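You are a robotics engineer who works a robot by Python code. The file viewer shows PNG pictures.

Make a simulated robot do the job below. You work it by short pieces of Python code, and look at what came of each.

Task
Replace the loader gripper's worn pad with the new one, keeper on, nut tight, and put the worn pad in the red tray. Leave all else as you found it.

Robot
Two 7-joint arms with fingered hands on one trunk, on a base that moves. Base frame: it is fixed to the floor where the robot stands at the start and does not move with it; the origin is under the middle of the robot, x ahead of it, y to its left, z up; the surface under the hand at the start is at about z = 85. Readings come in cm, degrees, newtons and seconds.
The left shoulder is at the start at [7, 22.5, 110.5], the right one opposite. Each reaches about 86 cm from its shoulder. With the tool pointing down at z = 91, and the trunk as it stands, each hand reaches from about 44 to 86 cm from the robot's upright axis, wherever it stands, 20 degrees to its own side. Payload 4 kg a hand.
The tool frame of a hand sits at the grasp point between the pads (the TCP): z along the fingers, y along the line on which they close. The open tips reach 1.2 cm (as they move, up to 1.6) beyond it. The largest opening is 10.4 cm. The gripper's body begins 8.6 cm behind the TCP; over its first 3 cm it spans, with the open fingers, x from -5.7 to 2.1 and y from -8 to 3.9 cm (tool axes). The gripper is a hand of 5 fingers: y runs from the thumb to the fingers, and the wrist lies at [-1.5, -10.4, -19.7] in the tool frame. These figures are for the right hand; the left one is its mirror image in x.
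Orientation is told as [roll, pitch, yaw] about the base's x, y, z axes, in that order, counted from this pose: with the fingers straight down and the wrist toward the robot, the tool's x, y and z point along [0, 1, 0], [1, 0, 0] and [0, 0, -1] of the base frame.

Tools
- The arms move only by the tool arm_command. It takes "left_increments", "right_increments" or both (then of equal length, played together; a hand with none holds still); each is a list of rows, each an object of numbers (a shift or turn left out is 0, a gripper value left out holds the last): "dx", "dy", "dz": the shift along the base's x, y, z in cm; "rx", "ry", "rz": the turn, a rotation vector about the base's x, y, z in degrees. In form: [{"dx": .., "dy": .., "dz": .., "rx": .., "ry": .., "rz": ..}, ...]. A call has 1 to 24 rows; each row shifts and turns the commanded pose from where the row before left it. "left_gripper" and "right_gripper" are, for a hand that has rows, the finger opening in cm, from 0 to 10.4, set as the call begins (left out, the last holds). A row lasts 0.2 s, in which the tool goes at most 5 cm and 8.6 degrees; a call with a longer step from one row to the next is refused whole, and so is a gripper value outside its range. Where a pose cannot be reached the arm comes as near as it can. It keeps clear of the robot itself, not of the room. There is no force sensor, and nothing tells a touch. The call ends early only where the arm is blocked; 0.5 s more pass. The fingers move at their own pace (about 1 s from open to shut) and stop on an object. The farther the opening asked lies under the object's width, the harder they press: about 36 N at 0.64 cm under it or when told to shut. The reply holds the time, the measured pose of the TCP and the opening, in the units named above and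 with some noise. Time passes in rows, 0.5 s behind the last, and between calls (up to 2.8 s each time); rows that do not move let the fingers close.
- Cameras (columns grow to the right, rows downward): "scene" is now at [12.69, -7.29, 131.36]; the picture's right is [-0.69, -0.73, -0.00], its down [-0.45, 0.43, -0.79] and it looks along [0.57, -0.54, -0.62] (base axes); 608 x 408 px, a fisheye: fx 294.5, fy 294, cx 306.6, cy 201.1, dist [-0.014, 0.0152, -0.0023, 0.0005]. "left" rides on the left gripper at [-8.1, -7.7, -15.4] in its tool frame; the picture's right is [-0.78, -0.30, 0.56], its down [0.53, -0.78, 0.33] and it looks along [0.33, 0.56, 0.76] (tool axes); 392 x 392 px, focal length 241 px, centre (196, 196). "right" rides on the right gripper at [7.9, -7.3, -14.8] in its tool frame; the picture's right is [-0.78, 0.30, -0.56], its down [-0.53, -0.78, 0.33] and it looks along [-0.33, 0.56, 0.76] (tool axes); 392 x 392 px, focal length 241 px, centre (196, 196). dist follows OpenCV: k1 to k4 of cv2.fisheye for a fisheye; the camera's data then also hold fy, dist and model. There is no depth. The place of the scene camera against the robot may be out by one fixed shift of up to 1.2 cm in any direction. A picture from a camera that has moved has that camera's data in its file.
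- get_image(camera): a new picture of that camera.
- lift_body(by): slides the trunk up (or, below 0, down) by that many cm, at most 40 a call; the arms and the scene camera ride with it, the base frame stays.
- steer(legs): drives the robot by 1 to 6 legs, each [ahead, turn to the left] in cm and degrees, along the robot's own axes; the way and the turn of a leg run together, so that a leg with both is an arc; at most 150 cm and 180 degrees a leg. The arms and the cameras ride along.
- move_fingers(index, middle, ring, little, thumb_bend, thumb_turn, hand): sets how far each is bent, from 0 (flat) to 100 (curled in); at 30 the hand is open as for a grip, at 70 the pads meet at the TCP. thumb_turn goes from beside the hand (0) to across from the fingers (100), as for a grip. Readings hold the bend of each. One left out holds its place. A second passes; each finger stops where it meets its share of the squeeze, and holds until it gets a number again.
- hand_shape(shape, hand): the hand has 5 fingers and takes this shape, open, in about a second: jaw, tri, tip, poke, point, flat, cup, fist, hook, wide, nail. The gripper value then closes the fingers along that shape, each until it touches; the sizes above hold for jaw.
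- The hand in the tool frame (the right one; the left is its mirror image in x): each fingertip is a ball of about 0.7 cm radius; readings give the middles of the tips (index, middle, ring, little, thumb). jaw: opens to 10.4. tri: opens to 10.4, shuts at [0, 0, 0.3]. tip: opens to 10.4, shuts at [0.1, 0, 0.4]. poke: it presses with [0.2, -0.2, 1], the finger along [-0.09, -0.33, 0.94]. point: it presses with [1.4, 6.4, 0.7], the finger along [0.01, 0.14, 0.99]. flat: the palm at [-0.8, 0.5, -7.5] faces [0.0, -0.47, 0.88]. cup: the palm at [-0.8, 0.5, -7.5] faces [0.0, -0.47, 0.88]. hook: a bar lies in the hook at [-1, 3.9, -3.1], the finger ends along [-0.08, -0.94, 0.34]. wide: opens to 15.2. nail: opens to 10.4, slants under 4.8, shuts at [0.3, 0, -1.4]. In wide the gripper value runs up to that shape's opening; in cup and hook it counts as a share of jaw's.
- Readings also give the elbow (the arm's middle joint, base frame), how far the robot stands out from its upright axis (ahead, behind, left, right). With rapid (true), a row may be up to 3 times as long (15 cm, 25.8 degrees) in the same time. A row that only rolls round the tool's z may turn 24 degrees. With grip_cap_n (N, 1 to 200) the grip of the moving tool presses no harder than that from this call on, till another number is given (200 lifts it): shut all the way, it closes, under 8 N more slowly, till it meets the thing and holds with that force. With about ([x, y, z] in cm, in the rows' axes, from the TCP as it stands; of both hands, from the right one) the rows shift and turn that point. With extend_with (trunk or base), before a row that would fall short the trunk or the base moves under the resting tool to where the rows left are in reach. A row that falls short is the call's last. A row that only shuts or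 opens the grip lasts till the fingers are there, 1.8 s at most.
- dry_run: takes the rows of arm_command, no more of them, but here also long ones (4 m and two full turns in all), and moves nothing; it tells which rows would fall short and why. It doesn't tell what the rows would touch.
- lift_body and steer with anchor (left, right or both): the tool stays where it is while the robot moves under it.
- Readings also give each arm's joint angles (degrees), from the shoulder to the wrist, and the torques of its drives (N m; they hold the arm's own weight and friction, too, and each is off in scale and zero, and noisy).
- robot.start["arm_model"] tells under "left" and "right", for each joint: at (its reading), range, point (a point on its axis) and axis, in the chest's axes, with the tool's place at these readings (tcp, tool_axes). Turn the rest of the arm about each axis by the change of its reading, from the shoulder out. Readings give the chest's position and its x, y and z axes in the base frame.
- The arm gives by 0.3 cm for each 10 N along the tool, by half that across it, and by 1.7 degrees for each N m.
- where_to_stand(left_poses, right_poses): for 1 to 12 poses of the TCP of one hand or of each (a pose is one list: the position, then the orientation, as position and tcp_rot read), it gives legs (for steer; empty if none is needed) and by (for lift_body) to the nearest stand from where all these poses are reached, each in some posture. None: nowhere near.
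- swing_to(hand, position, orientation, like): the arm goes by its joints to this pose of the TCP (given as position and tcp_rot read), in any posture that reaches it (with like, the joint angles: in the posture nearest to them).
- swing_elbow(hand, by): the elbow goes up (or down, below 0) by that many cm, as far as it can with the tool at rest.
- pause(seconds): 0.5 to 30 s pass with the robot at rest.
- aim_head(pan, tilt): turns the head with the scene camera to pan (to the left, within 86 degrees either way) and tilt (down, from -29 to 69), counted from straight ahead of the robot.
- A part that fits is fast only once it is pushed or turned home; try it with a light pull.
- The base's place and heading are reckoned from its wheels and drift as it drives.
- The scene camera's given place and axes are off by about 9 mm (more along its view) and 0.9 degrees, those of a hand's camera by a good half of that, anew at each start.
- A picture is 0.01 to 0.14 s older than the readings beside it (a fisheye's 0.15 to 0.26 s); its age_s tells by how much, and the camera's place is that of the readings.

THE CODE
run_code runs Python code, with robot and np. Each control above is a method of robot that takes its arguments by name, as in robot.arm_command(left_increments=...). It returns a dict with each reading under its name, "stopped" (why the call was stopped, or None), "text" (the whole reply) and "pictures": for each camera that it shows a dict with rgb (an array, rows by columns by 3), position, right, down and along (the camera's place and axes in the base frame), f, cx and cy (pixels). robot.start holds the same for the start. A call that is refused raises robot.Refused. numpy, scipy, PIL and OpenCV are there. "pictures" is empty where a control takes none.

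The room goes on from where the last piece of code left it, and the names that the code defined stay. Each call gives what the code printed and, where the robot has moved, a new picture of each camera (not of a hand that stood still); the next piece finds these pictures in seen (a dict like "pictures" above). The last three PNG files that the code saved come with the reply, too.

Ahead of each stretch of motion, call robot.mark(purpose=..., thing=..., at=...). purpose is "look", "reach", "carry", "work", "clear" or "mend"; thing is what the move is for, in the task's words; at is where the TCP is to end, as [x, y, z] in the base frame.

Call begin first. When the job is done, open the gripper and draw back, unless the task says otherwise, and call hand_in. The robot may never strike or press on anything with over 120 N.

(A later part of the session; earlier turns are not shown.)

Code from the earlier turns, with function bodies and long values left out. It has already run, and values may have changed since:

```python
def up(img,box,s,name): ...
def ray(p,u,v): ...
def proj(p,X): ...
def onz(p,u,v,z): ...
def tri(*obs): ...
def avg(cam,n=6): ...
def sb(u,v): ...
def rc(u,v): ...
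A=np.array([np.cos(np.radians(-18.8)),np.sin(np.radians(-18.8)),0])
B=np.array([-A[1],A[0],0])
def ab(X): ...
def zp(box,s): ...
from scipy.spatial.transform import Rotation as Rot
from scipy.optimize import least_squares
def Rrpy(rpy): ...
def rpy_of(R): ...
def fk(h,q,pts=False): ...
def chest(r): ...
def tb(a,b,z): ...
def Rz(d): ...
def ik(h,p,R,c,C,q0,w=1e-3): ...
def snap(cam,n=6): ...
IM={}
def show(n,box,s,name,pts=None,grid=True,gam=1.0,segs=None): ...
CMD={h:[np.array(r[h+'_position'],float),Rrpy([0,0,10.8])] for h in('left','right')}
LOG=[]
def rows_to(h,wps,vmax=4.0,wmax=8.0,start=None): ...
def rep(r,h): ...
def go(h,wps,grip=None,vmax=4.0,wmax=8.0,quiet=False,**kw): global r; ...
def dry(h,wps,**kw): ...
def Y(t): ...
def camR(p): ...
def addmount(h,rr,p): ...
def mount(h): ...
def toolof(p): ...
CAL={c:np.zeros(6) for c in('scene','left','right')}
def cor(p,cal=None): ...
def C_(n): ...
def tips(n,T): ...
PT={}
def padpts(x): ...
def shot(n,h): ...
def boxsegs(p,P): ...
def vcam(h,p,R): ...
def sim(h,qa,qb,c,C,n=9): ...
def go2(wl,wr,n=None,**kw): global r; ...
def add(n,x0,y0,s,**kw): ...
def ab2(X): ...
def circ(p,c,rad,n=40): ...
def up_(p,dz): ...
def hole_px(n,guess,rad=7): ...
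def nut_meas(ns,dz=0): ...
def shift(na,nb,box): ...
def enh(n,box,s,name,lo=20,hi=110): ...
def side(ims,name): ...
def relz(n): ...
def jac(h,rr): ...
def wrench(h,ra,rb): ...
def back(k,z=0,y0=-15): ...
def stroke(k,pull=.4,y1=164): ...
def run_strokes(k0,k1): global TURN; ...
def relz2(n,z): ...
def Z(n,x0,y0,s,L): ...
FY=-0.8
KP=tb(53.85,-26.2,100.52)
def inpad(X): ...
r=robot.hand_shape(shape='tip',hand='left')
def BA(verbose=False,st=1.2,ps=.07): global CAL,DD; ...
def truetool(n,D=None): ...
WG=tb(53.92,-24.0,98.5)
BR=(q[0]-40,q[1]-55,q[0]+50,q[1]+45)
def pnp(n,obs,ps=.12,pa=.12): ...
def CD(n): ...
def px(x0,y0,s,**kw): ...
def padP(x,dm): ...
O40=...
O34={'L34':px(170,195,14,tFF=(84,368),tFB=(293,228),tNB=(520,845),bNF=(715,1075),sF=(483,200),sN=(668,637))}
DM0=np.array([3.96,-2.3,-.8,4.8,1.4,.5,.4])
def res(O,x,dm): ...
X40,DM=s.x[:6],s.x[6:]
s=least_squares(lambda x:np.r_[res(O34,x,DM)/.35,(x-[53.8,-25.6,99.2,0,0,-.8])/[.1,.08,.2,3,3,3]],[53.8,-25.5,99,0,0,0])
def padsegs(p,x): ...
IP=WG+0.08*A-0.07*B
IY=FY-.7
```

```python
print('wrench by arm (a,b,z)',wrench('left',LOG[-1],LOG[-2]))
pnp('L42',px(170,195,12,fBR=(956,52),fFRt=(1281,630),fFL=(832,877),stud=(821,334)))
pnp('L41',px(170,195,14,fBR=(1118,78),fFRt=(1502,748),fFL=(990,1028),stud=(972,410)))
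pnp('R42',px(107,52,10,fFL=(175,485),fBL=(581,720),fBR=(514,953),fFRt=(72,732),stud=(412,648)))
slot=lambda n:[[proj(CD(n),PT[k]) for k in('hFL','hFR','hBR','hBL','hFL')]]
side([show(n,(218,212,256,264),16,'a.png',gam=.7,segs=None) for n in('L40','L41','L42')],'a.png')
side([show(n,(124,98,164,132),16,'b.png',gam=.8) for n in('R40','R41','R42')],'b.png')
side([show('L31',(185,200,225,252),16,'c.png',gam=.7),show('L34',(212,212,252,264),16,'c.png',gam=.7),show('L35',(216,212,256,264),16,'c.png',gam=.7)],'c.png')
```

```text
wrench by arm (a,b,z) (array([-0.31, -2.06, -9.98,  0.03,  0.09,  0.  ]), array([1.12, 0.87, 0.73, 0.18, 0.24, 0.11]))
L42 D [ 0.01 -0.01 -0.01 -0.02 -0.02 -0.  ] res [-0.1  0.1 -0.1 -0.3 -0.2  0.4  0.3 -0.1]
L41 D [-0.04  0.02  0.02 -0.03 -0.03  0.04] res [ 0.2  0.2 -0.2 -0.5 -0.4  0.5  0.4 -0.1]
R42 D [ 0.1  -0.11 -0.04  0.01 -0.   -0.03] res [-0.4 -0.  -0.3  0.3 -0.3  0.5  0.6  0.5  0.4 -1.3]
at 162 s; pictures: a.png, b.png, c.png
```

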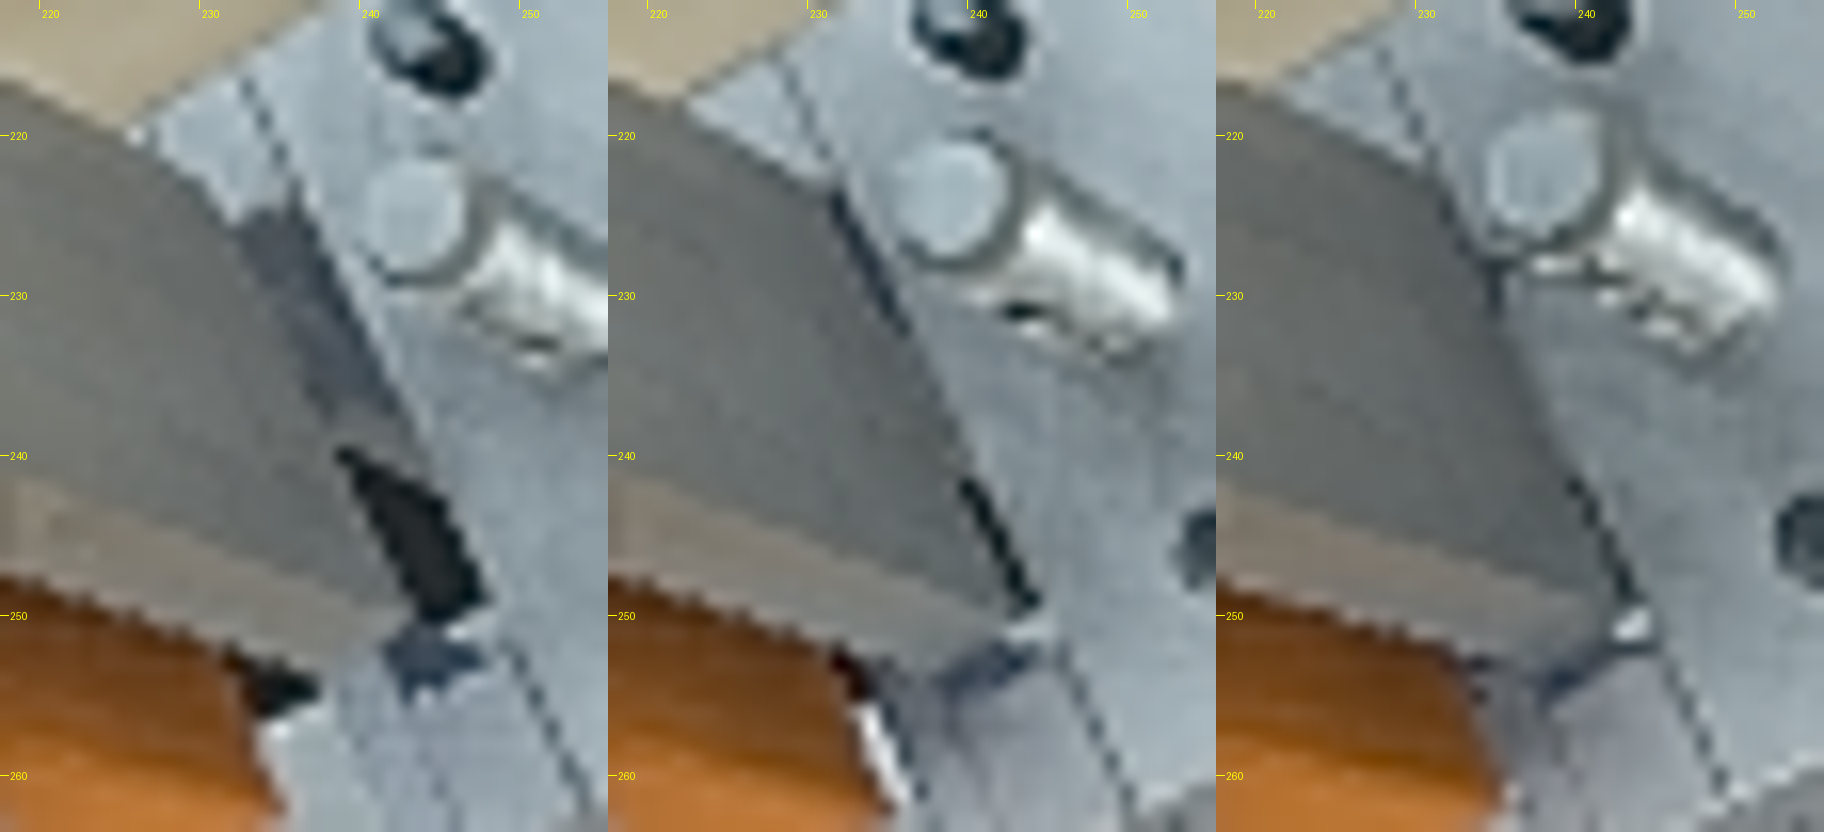

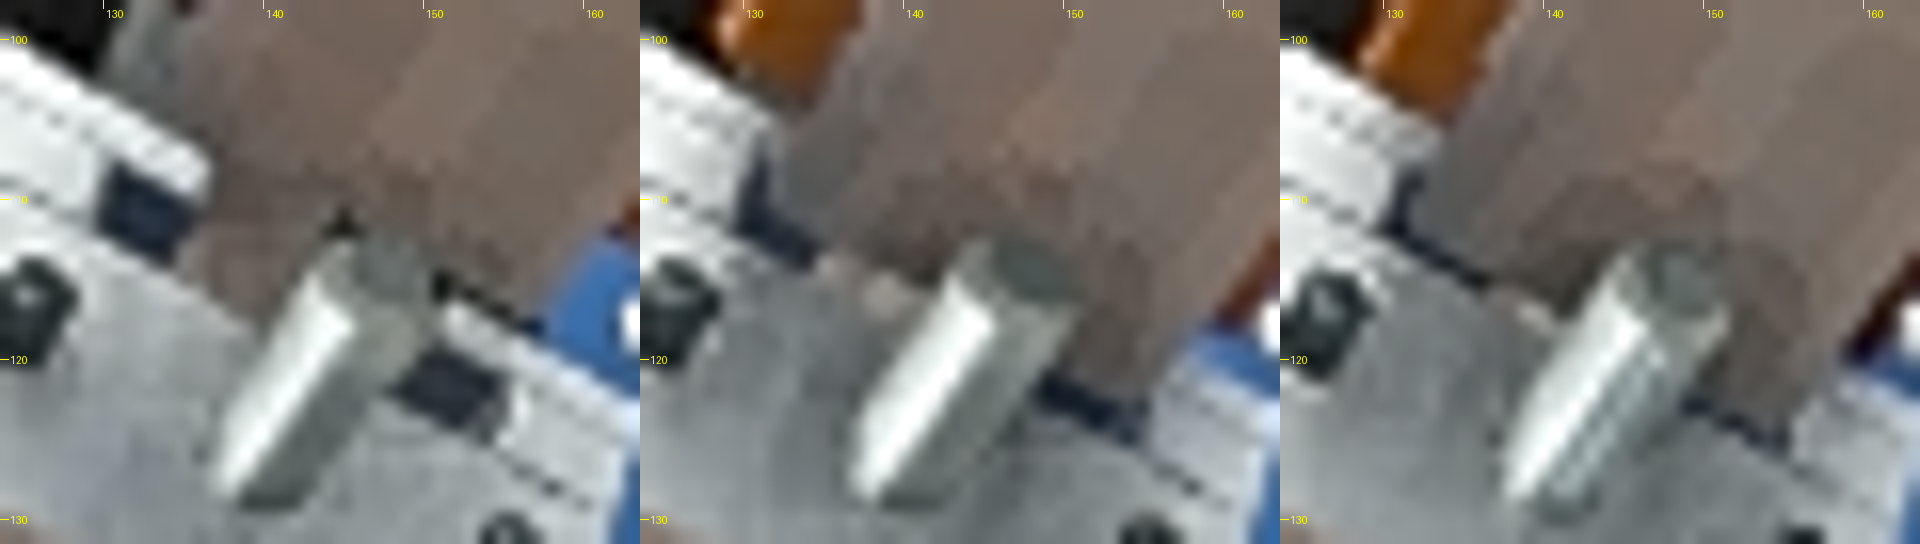

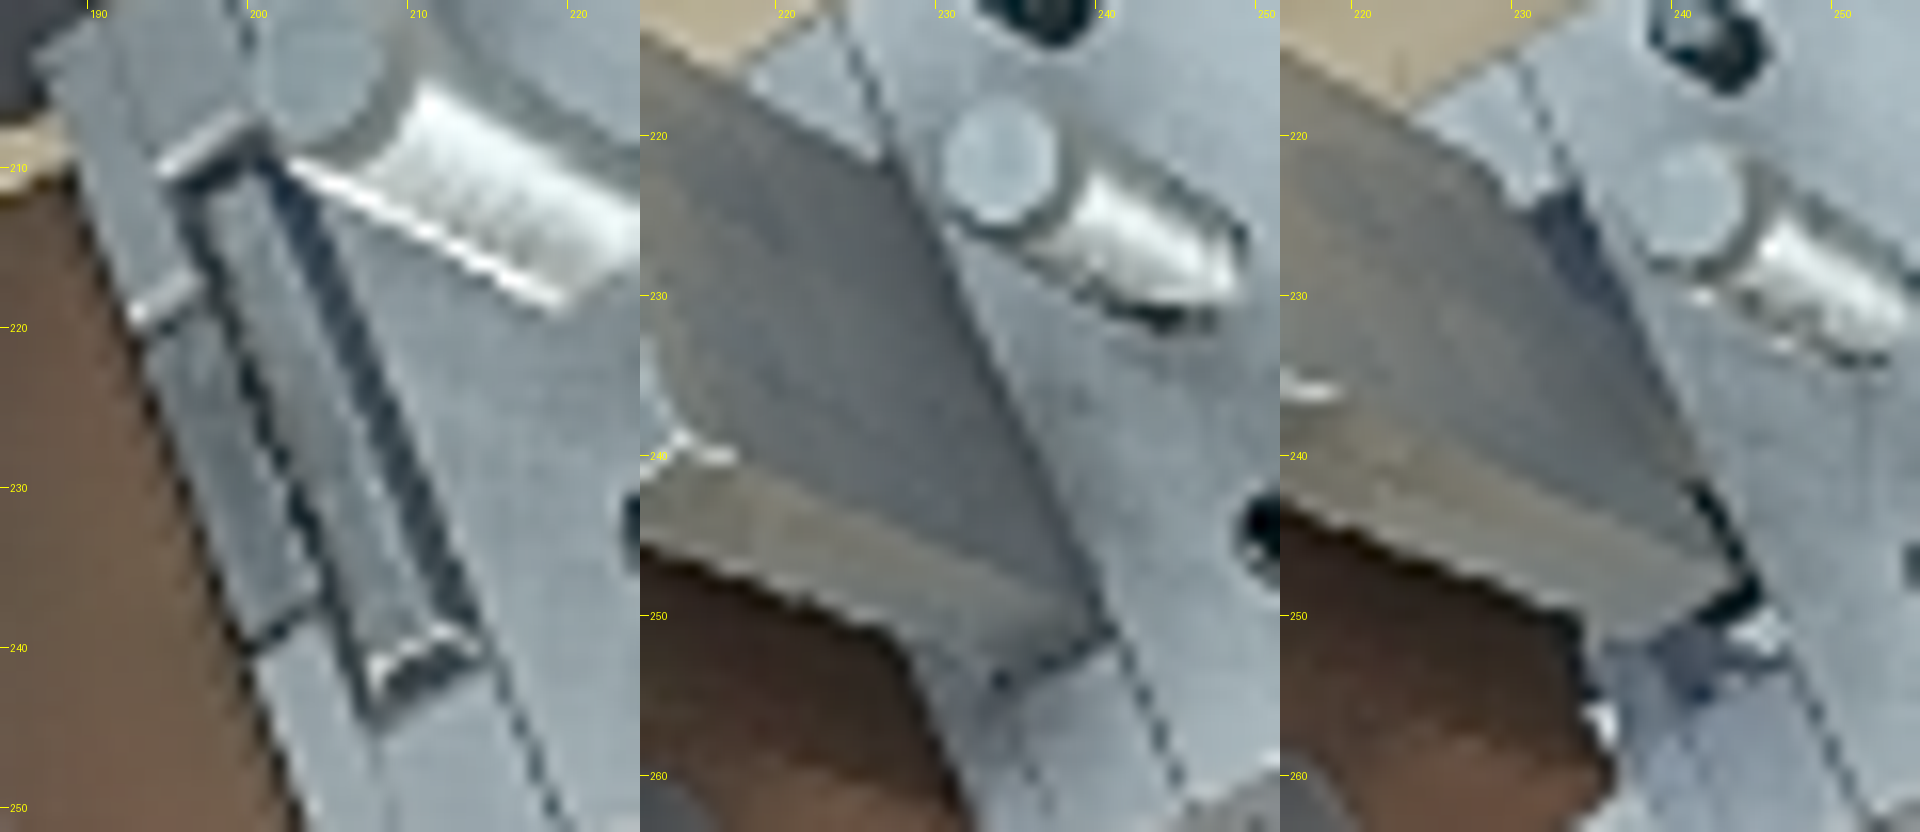

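```python
O42={'L42':px(170,195,12,tFF=(65,308),tFB=(230,187),tNB=(412,722),bNB=(793,803),bNF=(632,910),sF=(388,170),sN=(540,548)),
     'R42':px(107,52,10,tNB=(405,178),tFB=(755,405),tFF=(772,318),tNF=(437,84),bNB=(222,495),sN=(428,292),sF=(680,452))}
O41={'L41':{k:v for k,v in O40['L40'].items()},'R41':px(107,52,12,tNB=(483,192),tFB=(905,470),tFF=(940,370),tNF=(522,78),bNB=(260,580),sN=(502,348),sF=(818,535))}
DD['R41']=DD['R40']
np.set_printoptions(suppress=True)
for O in(O41,O42):
    s=least_squares(lambda x:res(O,x,DM)/.35,[53.8,-25.5,99,0,0,0]); print(s.x.round(2),res(O,s.x,DM).round(1))
X42=s.x
for n in('L41','L42'): tp,tR=truetool(n); print(n,ab2(tp),(rpy_of(tR)+[0,0,18.8]).round(2))
P=padP(X42,DM); print({k:ab2(P[k]) for k in('hNB','hFB','hNF','hFF','bNB','bFB')})
```

```text
[ 53.78 -25.6   99.98   0.28  -0.21  -0.01] [ 0.  -0.1 -0.8  0.1  0.6  0.2 -0.  -0.2  0.1 -0.4 -0.1  0.2  0.8  0.7
  0.2  0.8  0.1 -0.4  1.2  1.2 -0.   0.1  1.   0.4  0.3 -0.9  0.2 -0.1
  1.1  0.2  0.4 -0.4  0.6  0.7]
[ 53.77 -25.64  99.78  -2.6    0.46  -0.33] [-0.5 -0.5 -1.  -0.3 -0.1 -0.1  0.1  0.9 -0.1 -0.1 -0.2 -0.2 -0.   0.1
 -0.4 -0.5 -0.1  0.3  0.1  0.  -0.4  0.  -0.4  0.8 -0.6  0.1  0.1  0.8]
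L41 [ 53.92 -23.92 104.03] [ 0.21  0.21 -1.41]
L42 [ 53.92 -23.84 103.64] [ 0.17 -0.37 -1.25]
{'hNB': array([ 52.35, -25.92,  99.8 ]), 'hFB': array([ 55.19, -25.94,  99.78]), 'hNF': array([ 52.36, -25.35,  99.77]), 'hFF': array([ 55.19, -25.37,  99.75]), 'bNB': array([ 51.8 , -24.82,  99.75]), 'bFB': array([ 55.75, -24.84,  99.72])}
at 162 s; pictures: none, as the robot has not moved
```

```python
robot.mark(purpose='mend',thing='new pad',at=up_(IP,4.3).round(1).tolist())
IP=IP-0.14*A-0.04*B
go('left',[(up_(CMD['left'][0],.55),None,1),(up_(IP,4.9),None,2),(up_(IP,4.35),None,2)]); print(r['left_fingertips'])
for n,h in(('L43','left'),('R43','right')): IM[n]=snap(h,6)
show('L43',(170,195,285,280),12,'a.png',gam=.7);show('R43',BR,10,'b.png',gam=.8)
```

```text
left t 163.6 stop None pos [ 43.28 -40.07 103.64] err [0.06 0.11 0.79] rot [0.2, -0.3, -20.1] rerr [ 0.1 -0.4  0.2] w 3.27 
   q [103.3, 32.5, -85.5, 94.6, -98.4, 69.2, -145.4] tq [10.28, -1.0, 3.76, 1.35, 0.58, 0.24, 0.09] elb [13.85, -12.04, 117.26] chest z 110.32
[[-0.09, 2.33, 0.35], [0.88, -0.11, -5.94], [2.54, -0.4, -6.54], [3.72, -0.47, -7.15], [-0.03, -2.58, 0.28]]
at 164 s; pictures: scene, a.png, b.png
```

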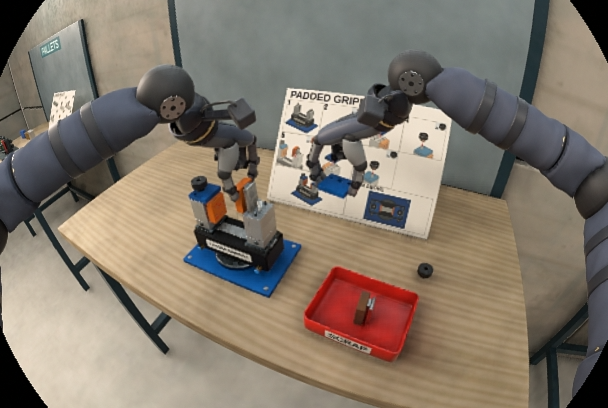

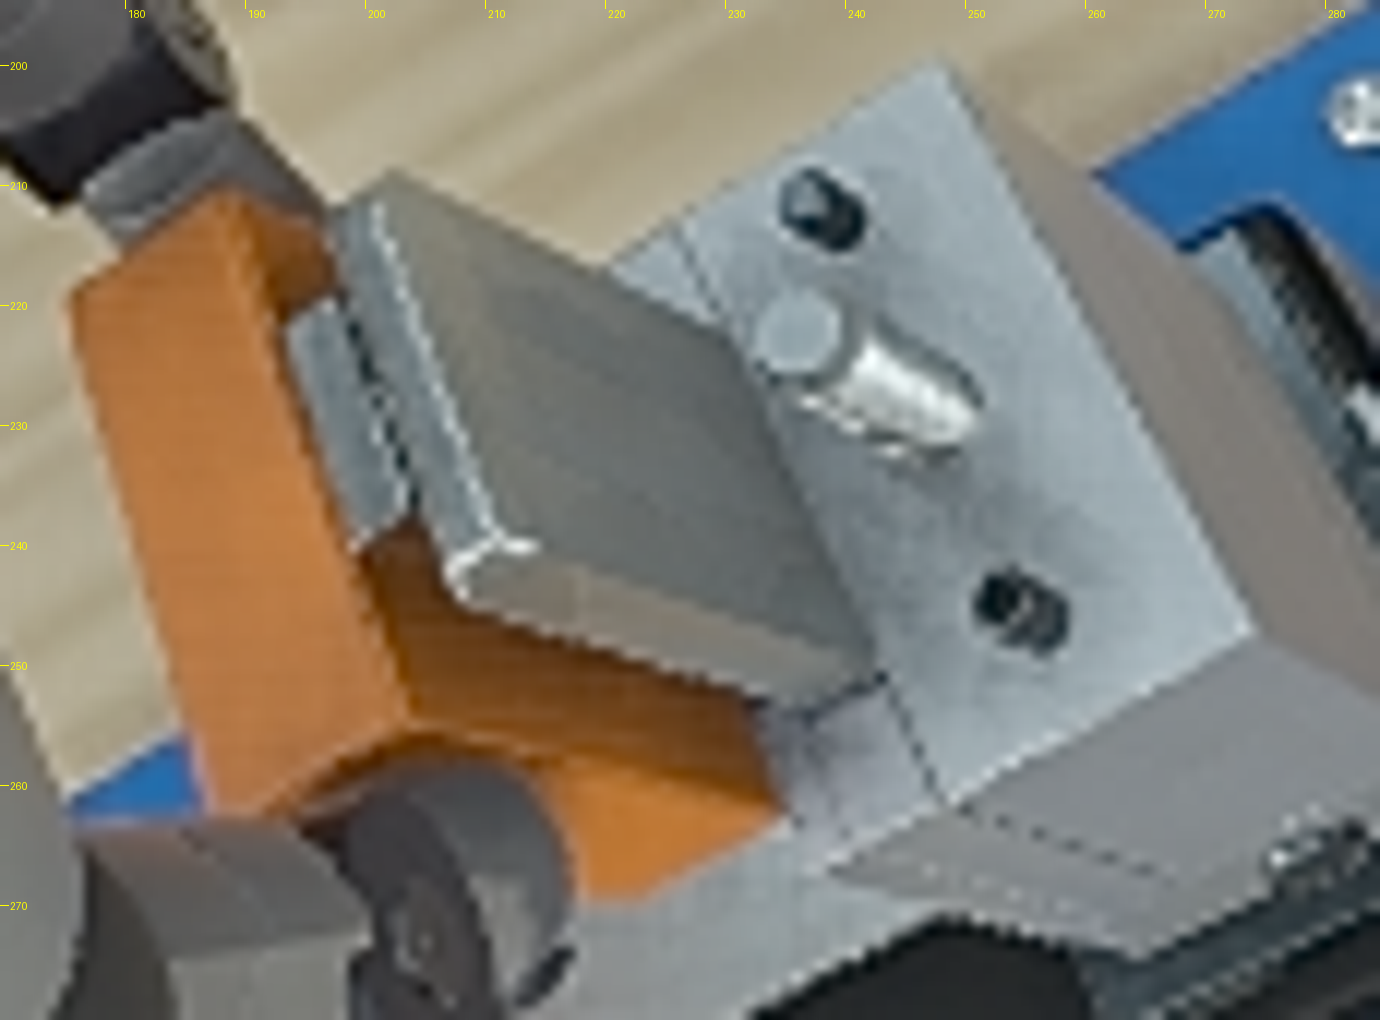

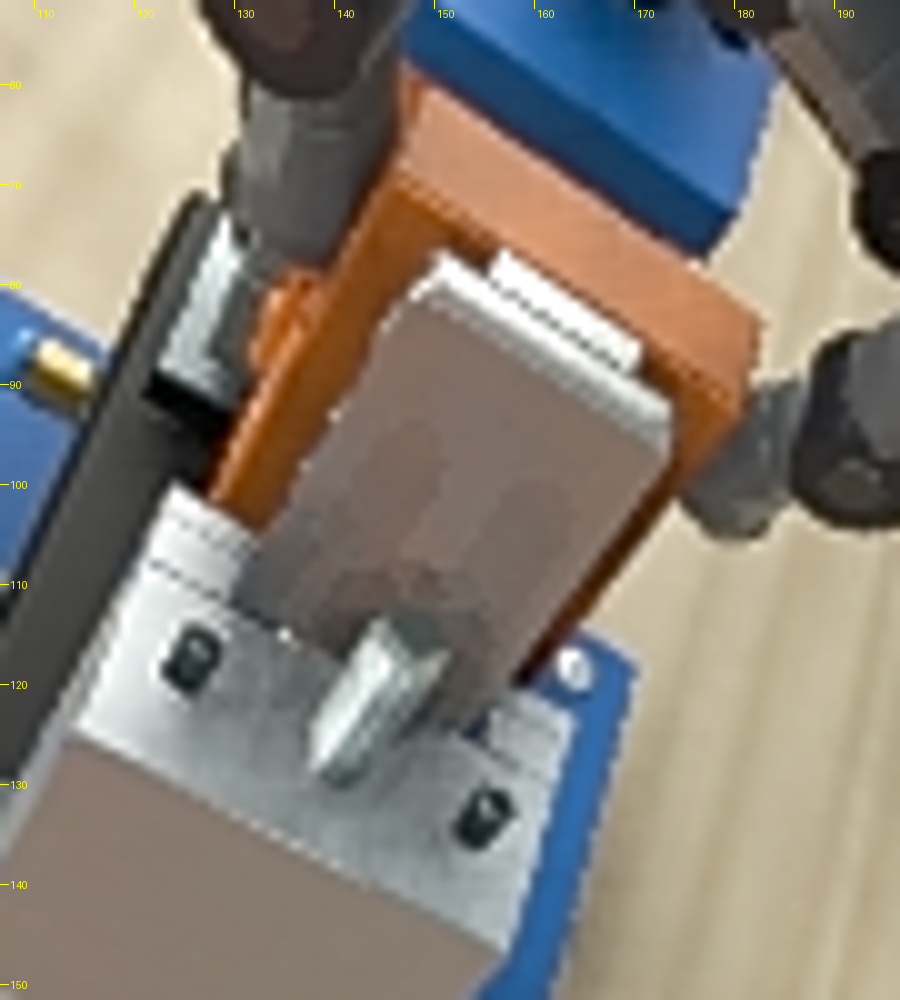

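```python
IP=IP+0.10*A+0.17*B
go('left',[(up_(CMD['left'][0],.8),None,1),(up_(IP,5.2),None,1)]); print(r['left_fingertips'])
for n,h in(('L44','left'),('R44','right')): IM[n]=snap(h,8)
show('L44',(170,195,285,280),12,'a.png',gam=.7);show('R44',BR,10,'b.png',gam=.8)
```

```text
left t 164.5 stop None pos [ 43.33 -39.98 103.79] err [-0.04  0.07  0.09] rot [0.2, 0.1, -20.2] rerr [0.2 0.  0.1] w 3.24 
   q [103.5, 32.2, -85.4, 93.9, -97.7, 69.8, -146.0] tq [16.25, -0.92, 7.88, -0.71, -0.35, -0.76, 0.12] elb [13.99, -12.12, 117.37] chest z 110.37
[[-0.04, 2.2, 0.35], [0.88, -0.11, -5.94], [2.54, -0.4, -6.54], [3.72, -0.47, -7.15], [-0.03, -2.58, 0.28]]
at 164 s; pictures: scene, a.png, b.png
```

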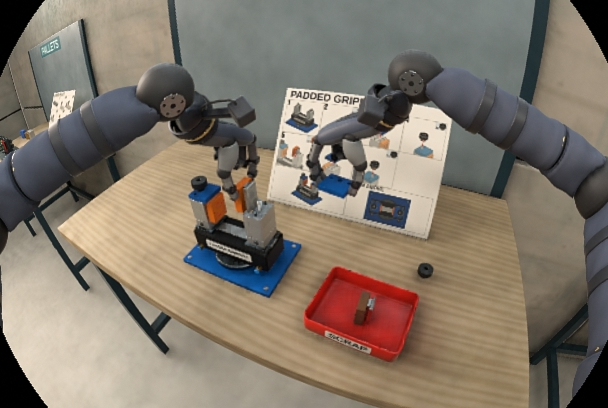

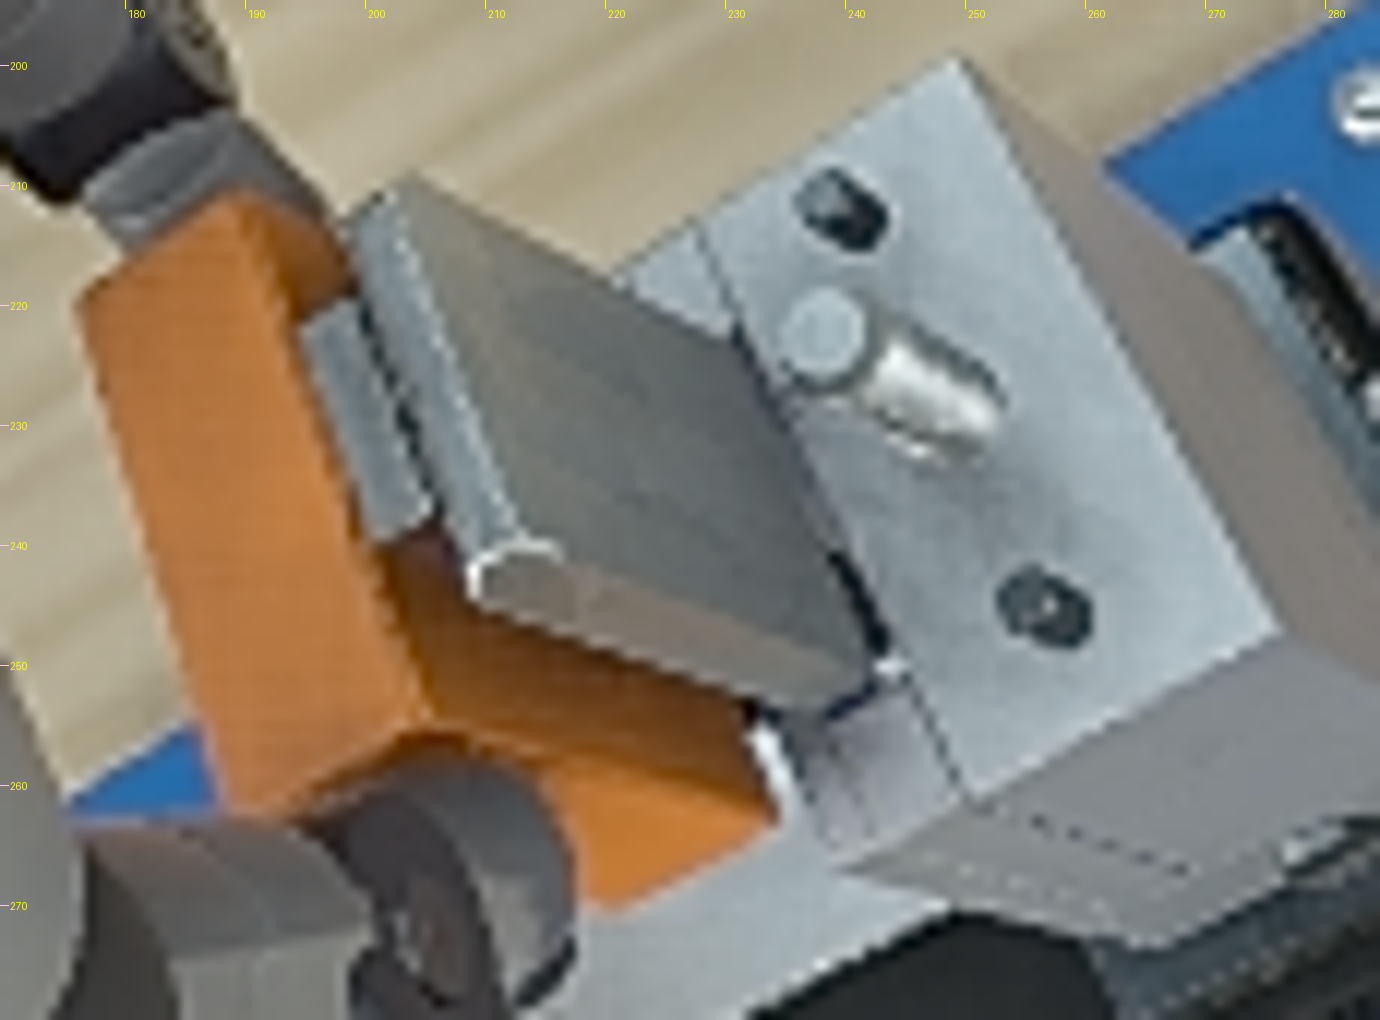

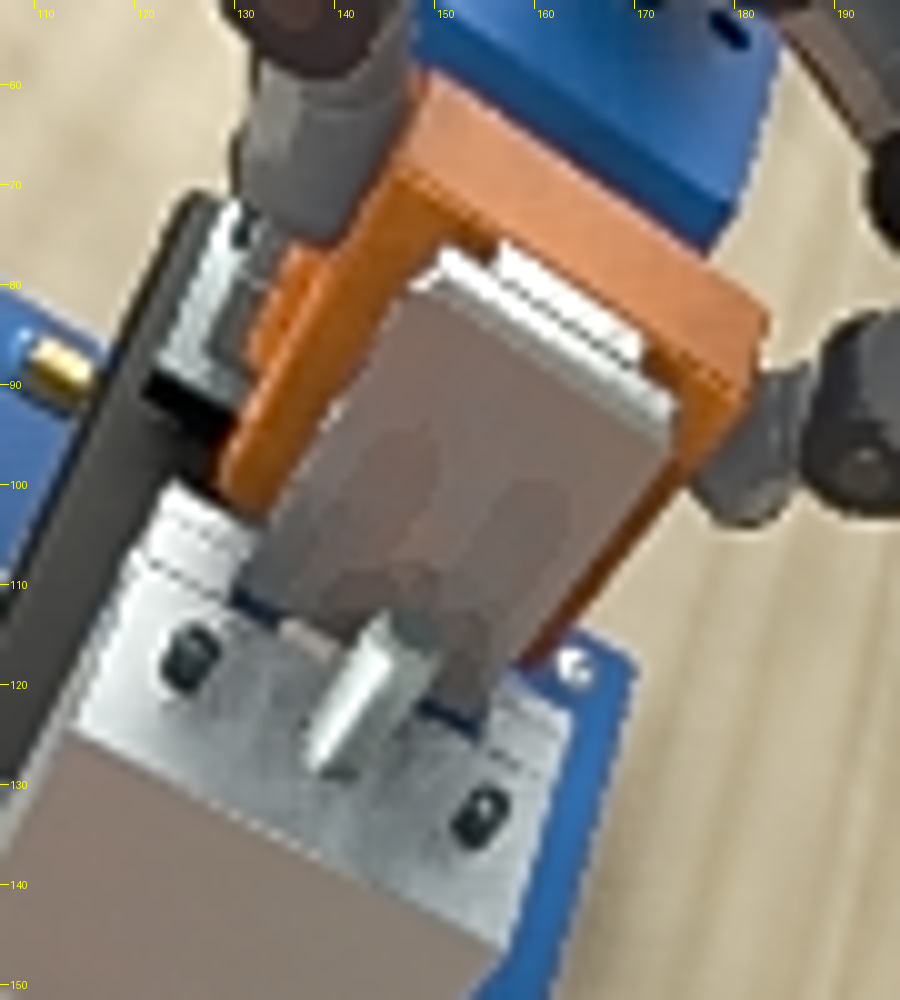

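```python
IP=IP+0.05*A; IY=FY
go('left',[(up_(IP,5.15),Y(IY),1),(up_(IP,4.85),None,2),(up_(IP-0.06*B,4.6),None,2)]); IP=IP-0.06*B; print(r['left_fingertips'])
for n,h in(('L45','left'),('R45','right')): IM[n]=snap(h,8)
show('L45',(170,195,285,280),12,'a.png',gam=.7);show('R45',BR,10,'b.png',gam=.8)
```

```text
left t 165.8 stop None pos [ 43.44 -39.91 103.3 ] err [0.05 0.22 0.2 ] rot [0.1, 0.1, -19.6] rerr [ 0.1  0.1 -0. ] w 3.24 
   q [103.1, 32.3, -85.7, 94.3, -98.5, 69.4, -145.1] tq [16.03, -0.01, 8.05, -0.81, -0.36, -0.75, 0.08] elb [13.91, -12.23, 116.83] chest z 110.38
[[-0.04, 2.2, 0.35], [0.88, -0.11, -5.94], [2.54, -0.4, -6.54], [3.72, -0.47, -7.15], [-0.03, -2.58, 0.28]]
at 166 s; pictures: scene, left, a.png, b.png
```

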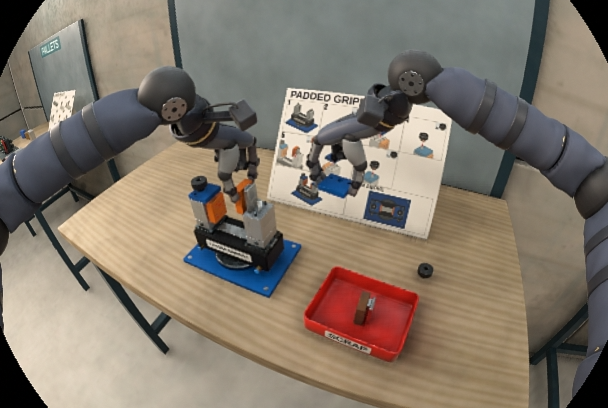

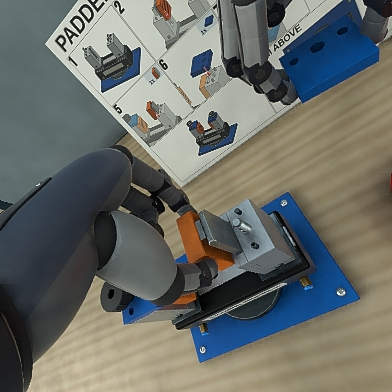

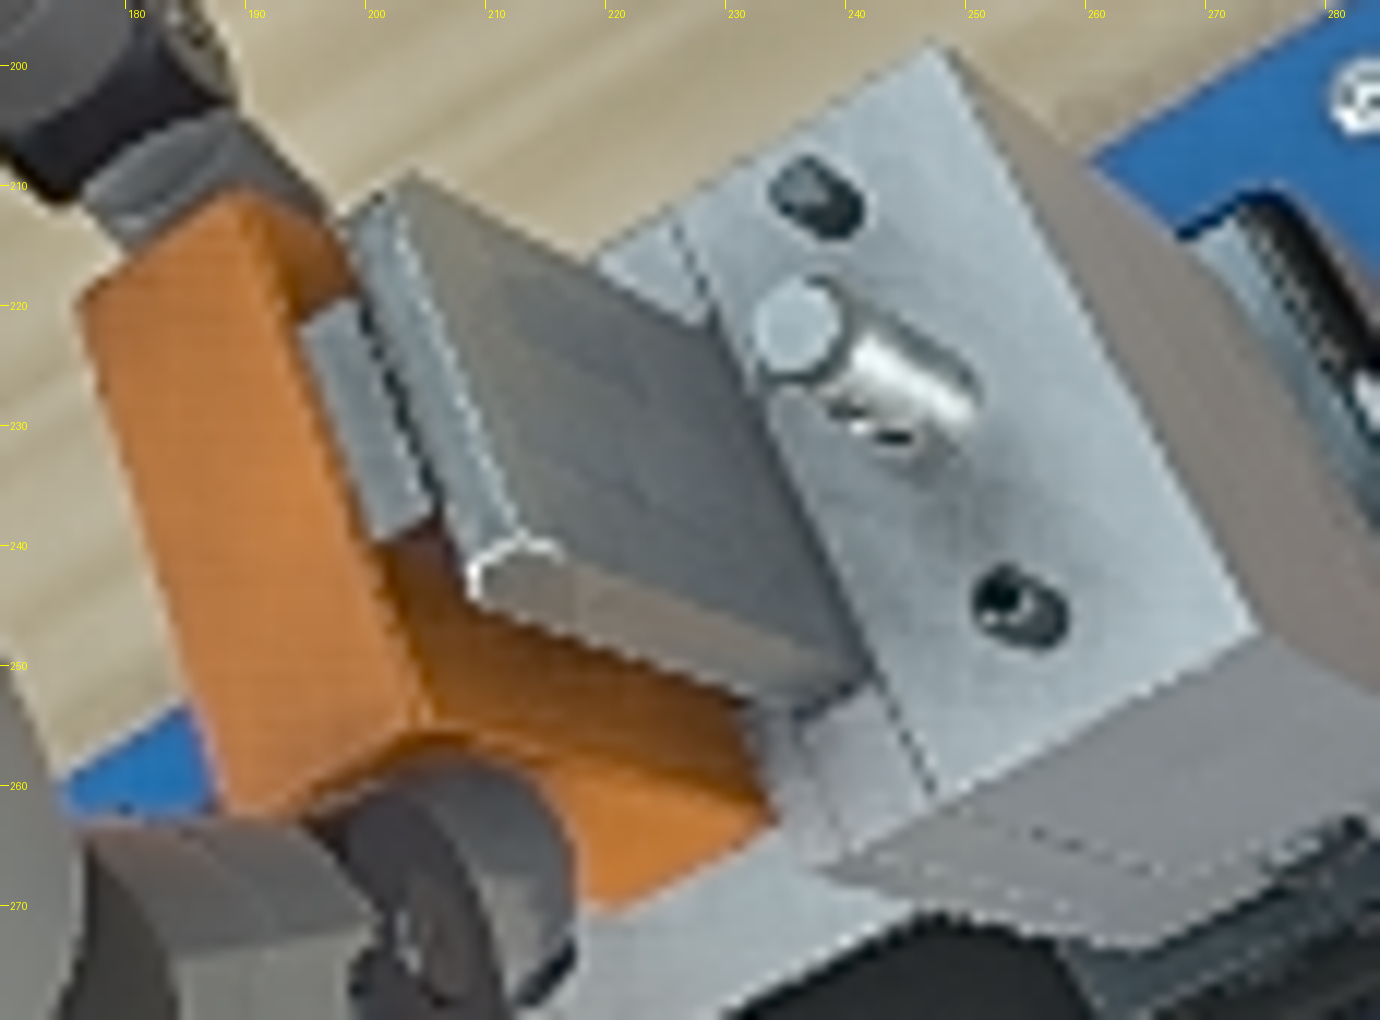

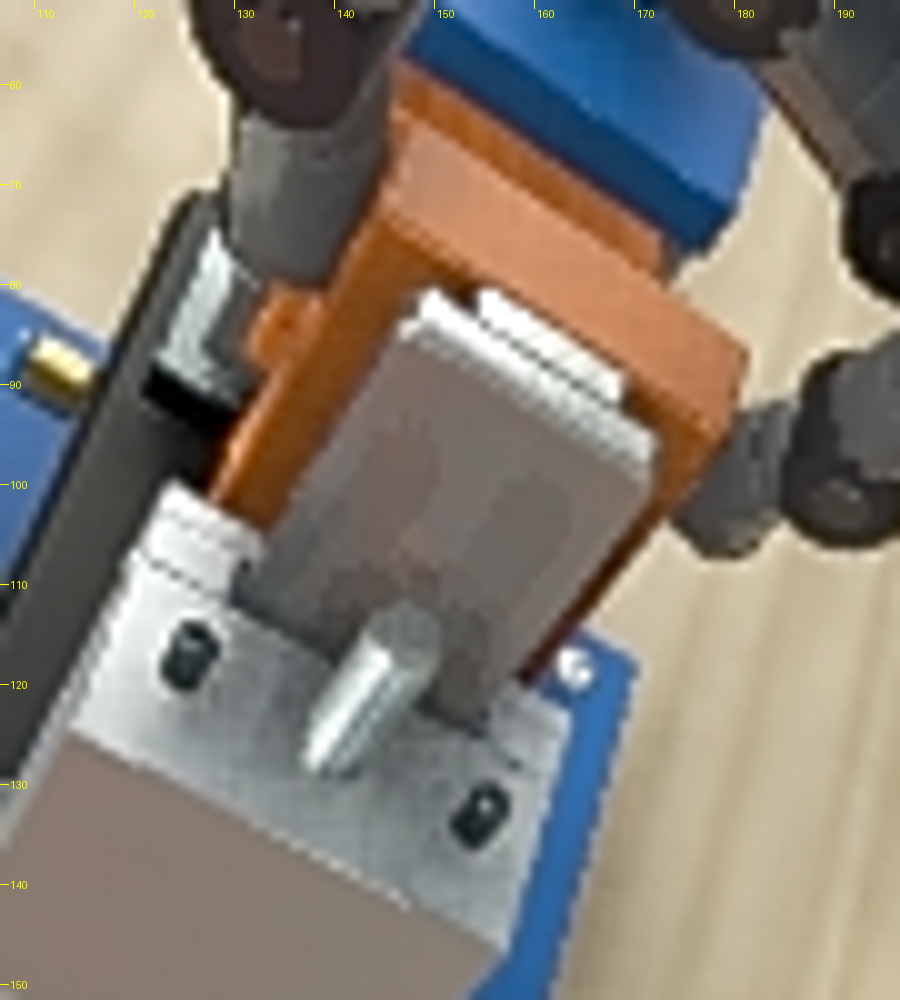

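```python
robot.mark(purpose='work',thing='new pad',at=IP.round(1).tolist())
go('left',[(up_(IP,1.6),None,4)])
if r['left_position'][2]-CMD['left'][0][2]<.5:
    go('left',[(up_(IP,.4),None,2),(up_(IP,-.15),None,2)]); print(r['left_fingertips'],wrench('left',LOG[-1],LOG[-2])[0])
for n,h in(('L46','left'),('R46','right')): IM[n]=snap(h,8)
side([show(n,(160,170,265,290),8,'a.png',gam=.8) for n in('L32','L46')],'a.png');show('R46',(107,75,180,152),12,'b.png',gam=.8)
```

```text
left t 167.0 stop None pos [ 43.44 -40.09 100.16] err [0.05 0.04 0.06] rot [0.0, 0.2, -19.6] rerr [0.1 0.2 0. ] w 3.24 
   q [100.7, 33.1, -88.2, 96.5, -101.5, 66.2, -143.2] tq [16.28, -0.36, 8.25, -0.22, -0.36, -0.71, 0.09] elb [13.93, -11.62, 116.23] chest z 110.61
left t 168.1 stop None pos [ 43.3  -40.11  98.72] err [-0.09  0.02  0.37] rot [0.1, -0.1, -19.6] rerr [ 0.1 -0.1  0. ] w 3.29 
   q [99.3, 33.5, -88.8, 97.2, -103.2, 64.8, -142.5] tq [13.93, 0.51, 6.5, -0.53, -0.19, -0.17, -0.01] elb [13.91, -11.47, 115.16] chest z 110.61
[[-0.04, 2.2, 0.35], [0.88, -0.11, -5.94], [2.54, -0.4, -6.54], [3.72, -0.47, -7.15], [-0.03, -2.58, 0.28]] [-0.47  1.93 -3.86 -0.25  0.06 -0.18]
at 168 s; pictures: scene, left, a.png, b.png
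```

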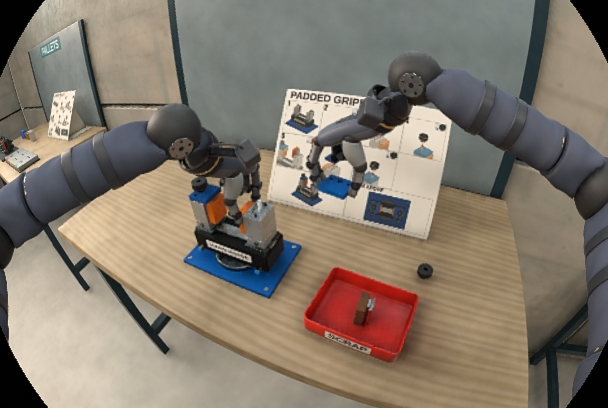

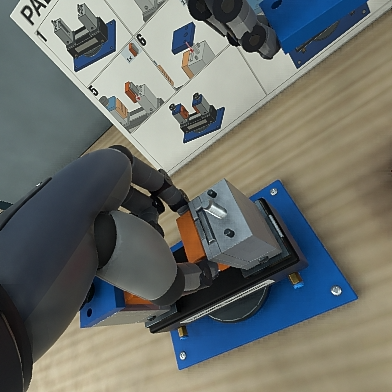

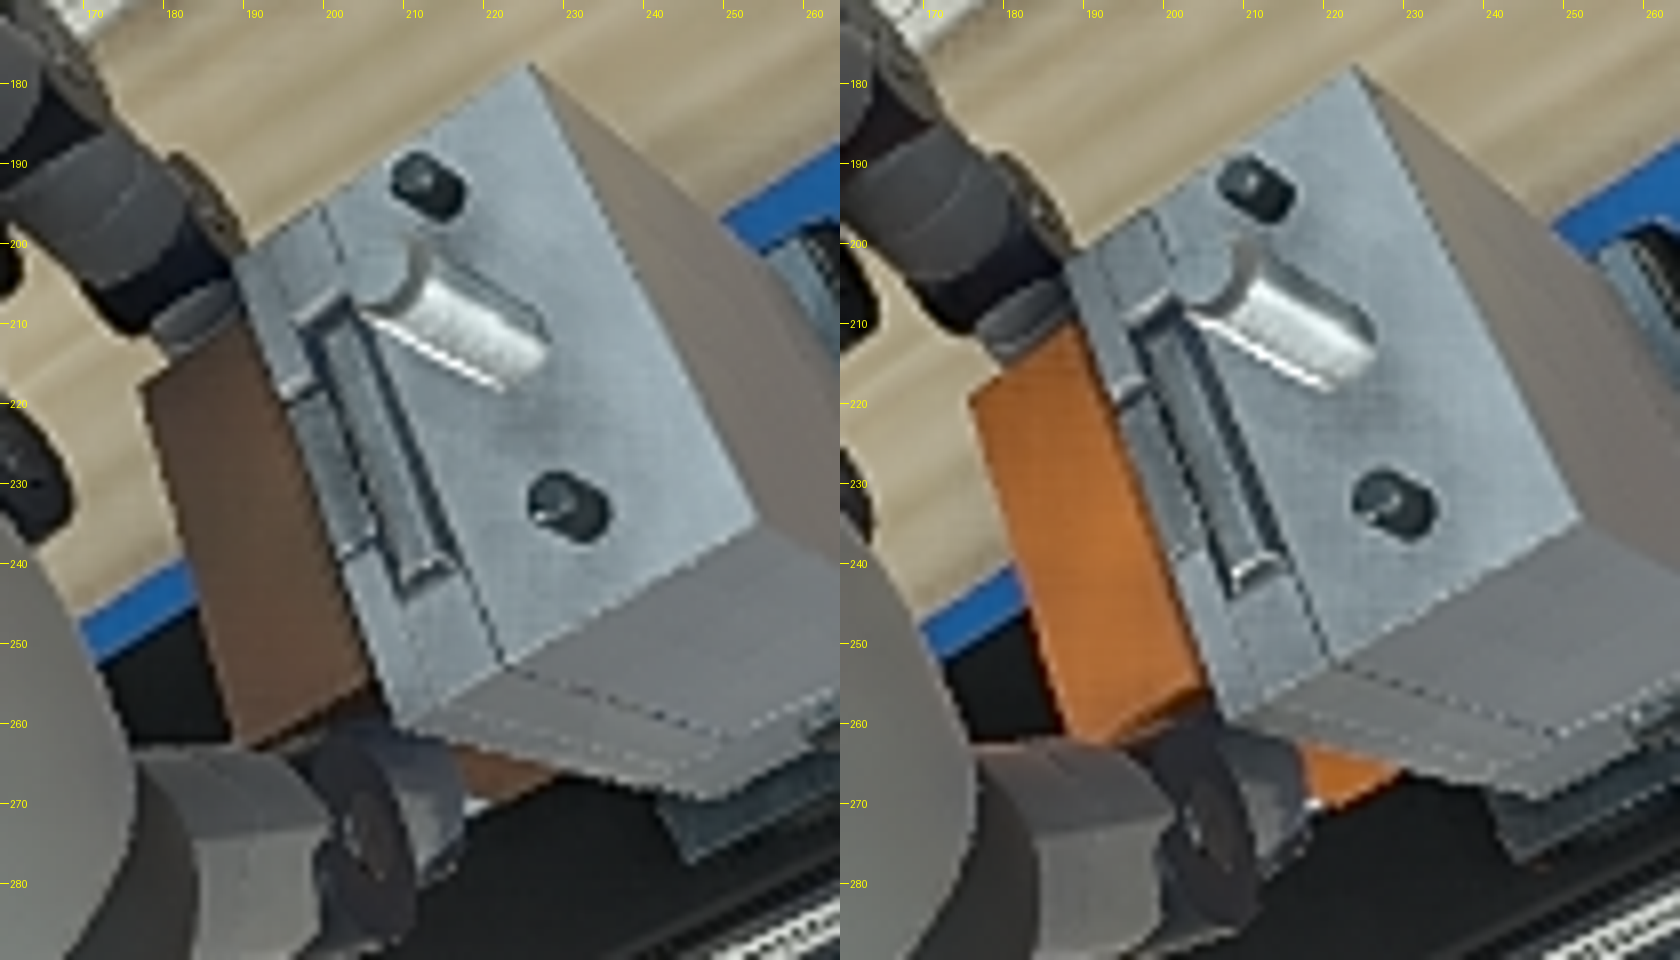

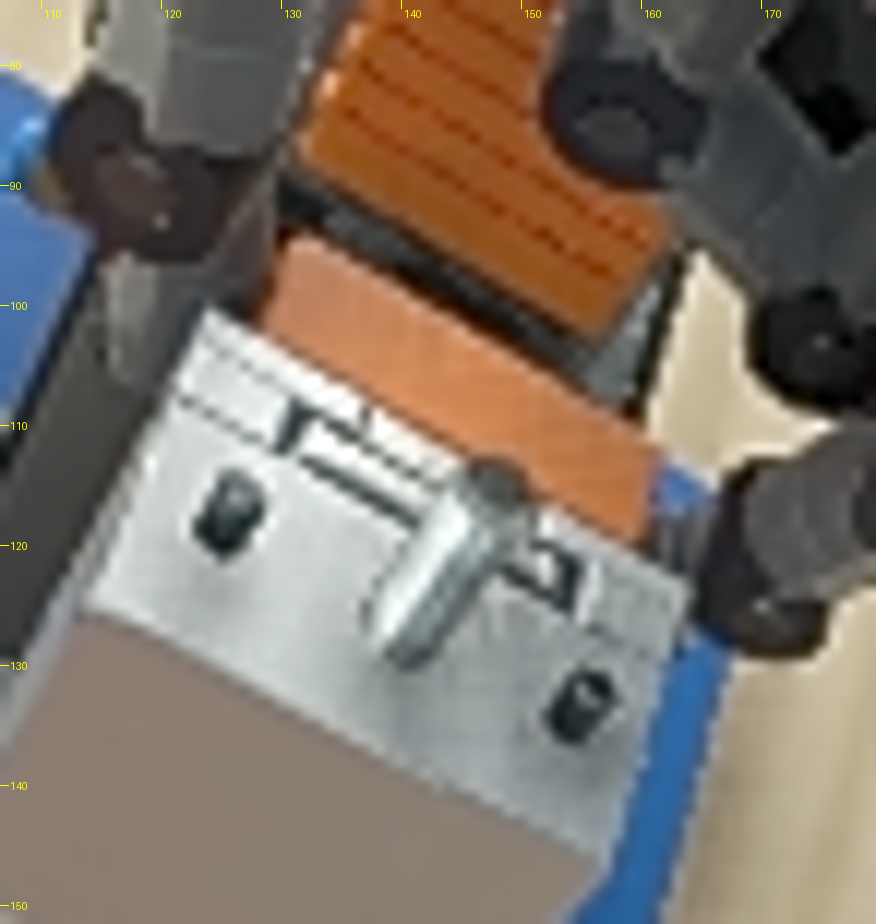

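```python
robot.mark(purpose='clear',thing='new pad',at=tb(43,-10,113).round(1).tolist())
go('left',[(up_(IP,.05),None,1)],grip=6.2,quiet=True)
go('left',[(up_(IP,3),None,1),(up_(IP,8),None,2),(tb(43,-10,113),Y(2),5)])
robot.mark(purpose='carry',thing='keeper',at=KP.round(1).tolist())
go('right',[(tb(58,-35,106),Y(55)),(up_(KP,4.5),Y(4)),(up_(KP,2.7),Y(FY),2)]); print(r['right_fingertips'])
for n,h in(('L50','left'),('R50','right'),('S50','scene')): IM[n]=snap(h,8)
side([show(n,(125,185,235,305),8,'a.png',gam=.7) for n in('R26','R50')],'a.png');side([show(n,(295,55,385,165),9,'b.png',gam=.7) for n in('L26','L50')],'b.png');show('S50',(222,165,292,235),14,'c.png',gam=.7)
```

```text
left t 171.2 stop None pos [ 37.43 -23.21 113.  ] err [-0.05  0.11  0.  ] rot [0.2, -0.1, -17.0] rerr [ 0.2 -0.2 -0.2] w 6.3 
   q [111.4, 52.9, -79.3, 93.6, -84.8, 80.9, -163.9] tq [13.83, -3.18, 7.17, -1.17, -0.18, -0.67, 0.15] elb [4.06, -4.91, 118.36] chest z 110.33
right t 174.1 stop None pos [ 42.58 -41.98 103.03] err [ 0.05  0.18 -0.19] rot [-0.1, 0.1, -19.9] rerr [-0.1  0.1 -0.3] w 4.21 
   q [113.0, 1.8, -98.2, 77.9, 78.3, -97.3, 103.0] tq [18.96, 2.33, 5.59, -3.0, -0.81, -0.06, -0.06] elb [27.57, -70.71, 123.26] chest z 110.35
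[[0.84, 2.73, 0.33], [-0.73, 2.82, 0.41], [-2.54, -0.36, -6.61], [-3.71, -0.54, -7.02], [-0.16, -3.06, 0.41]]
at 174 s; pictures: scene, right, left, a.png, b.png, c.png
```

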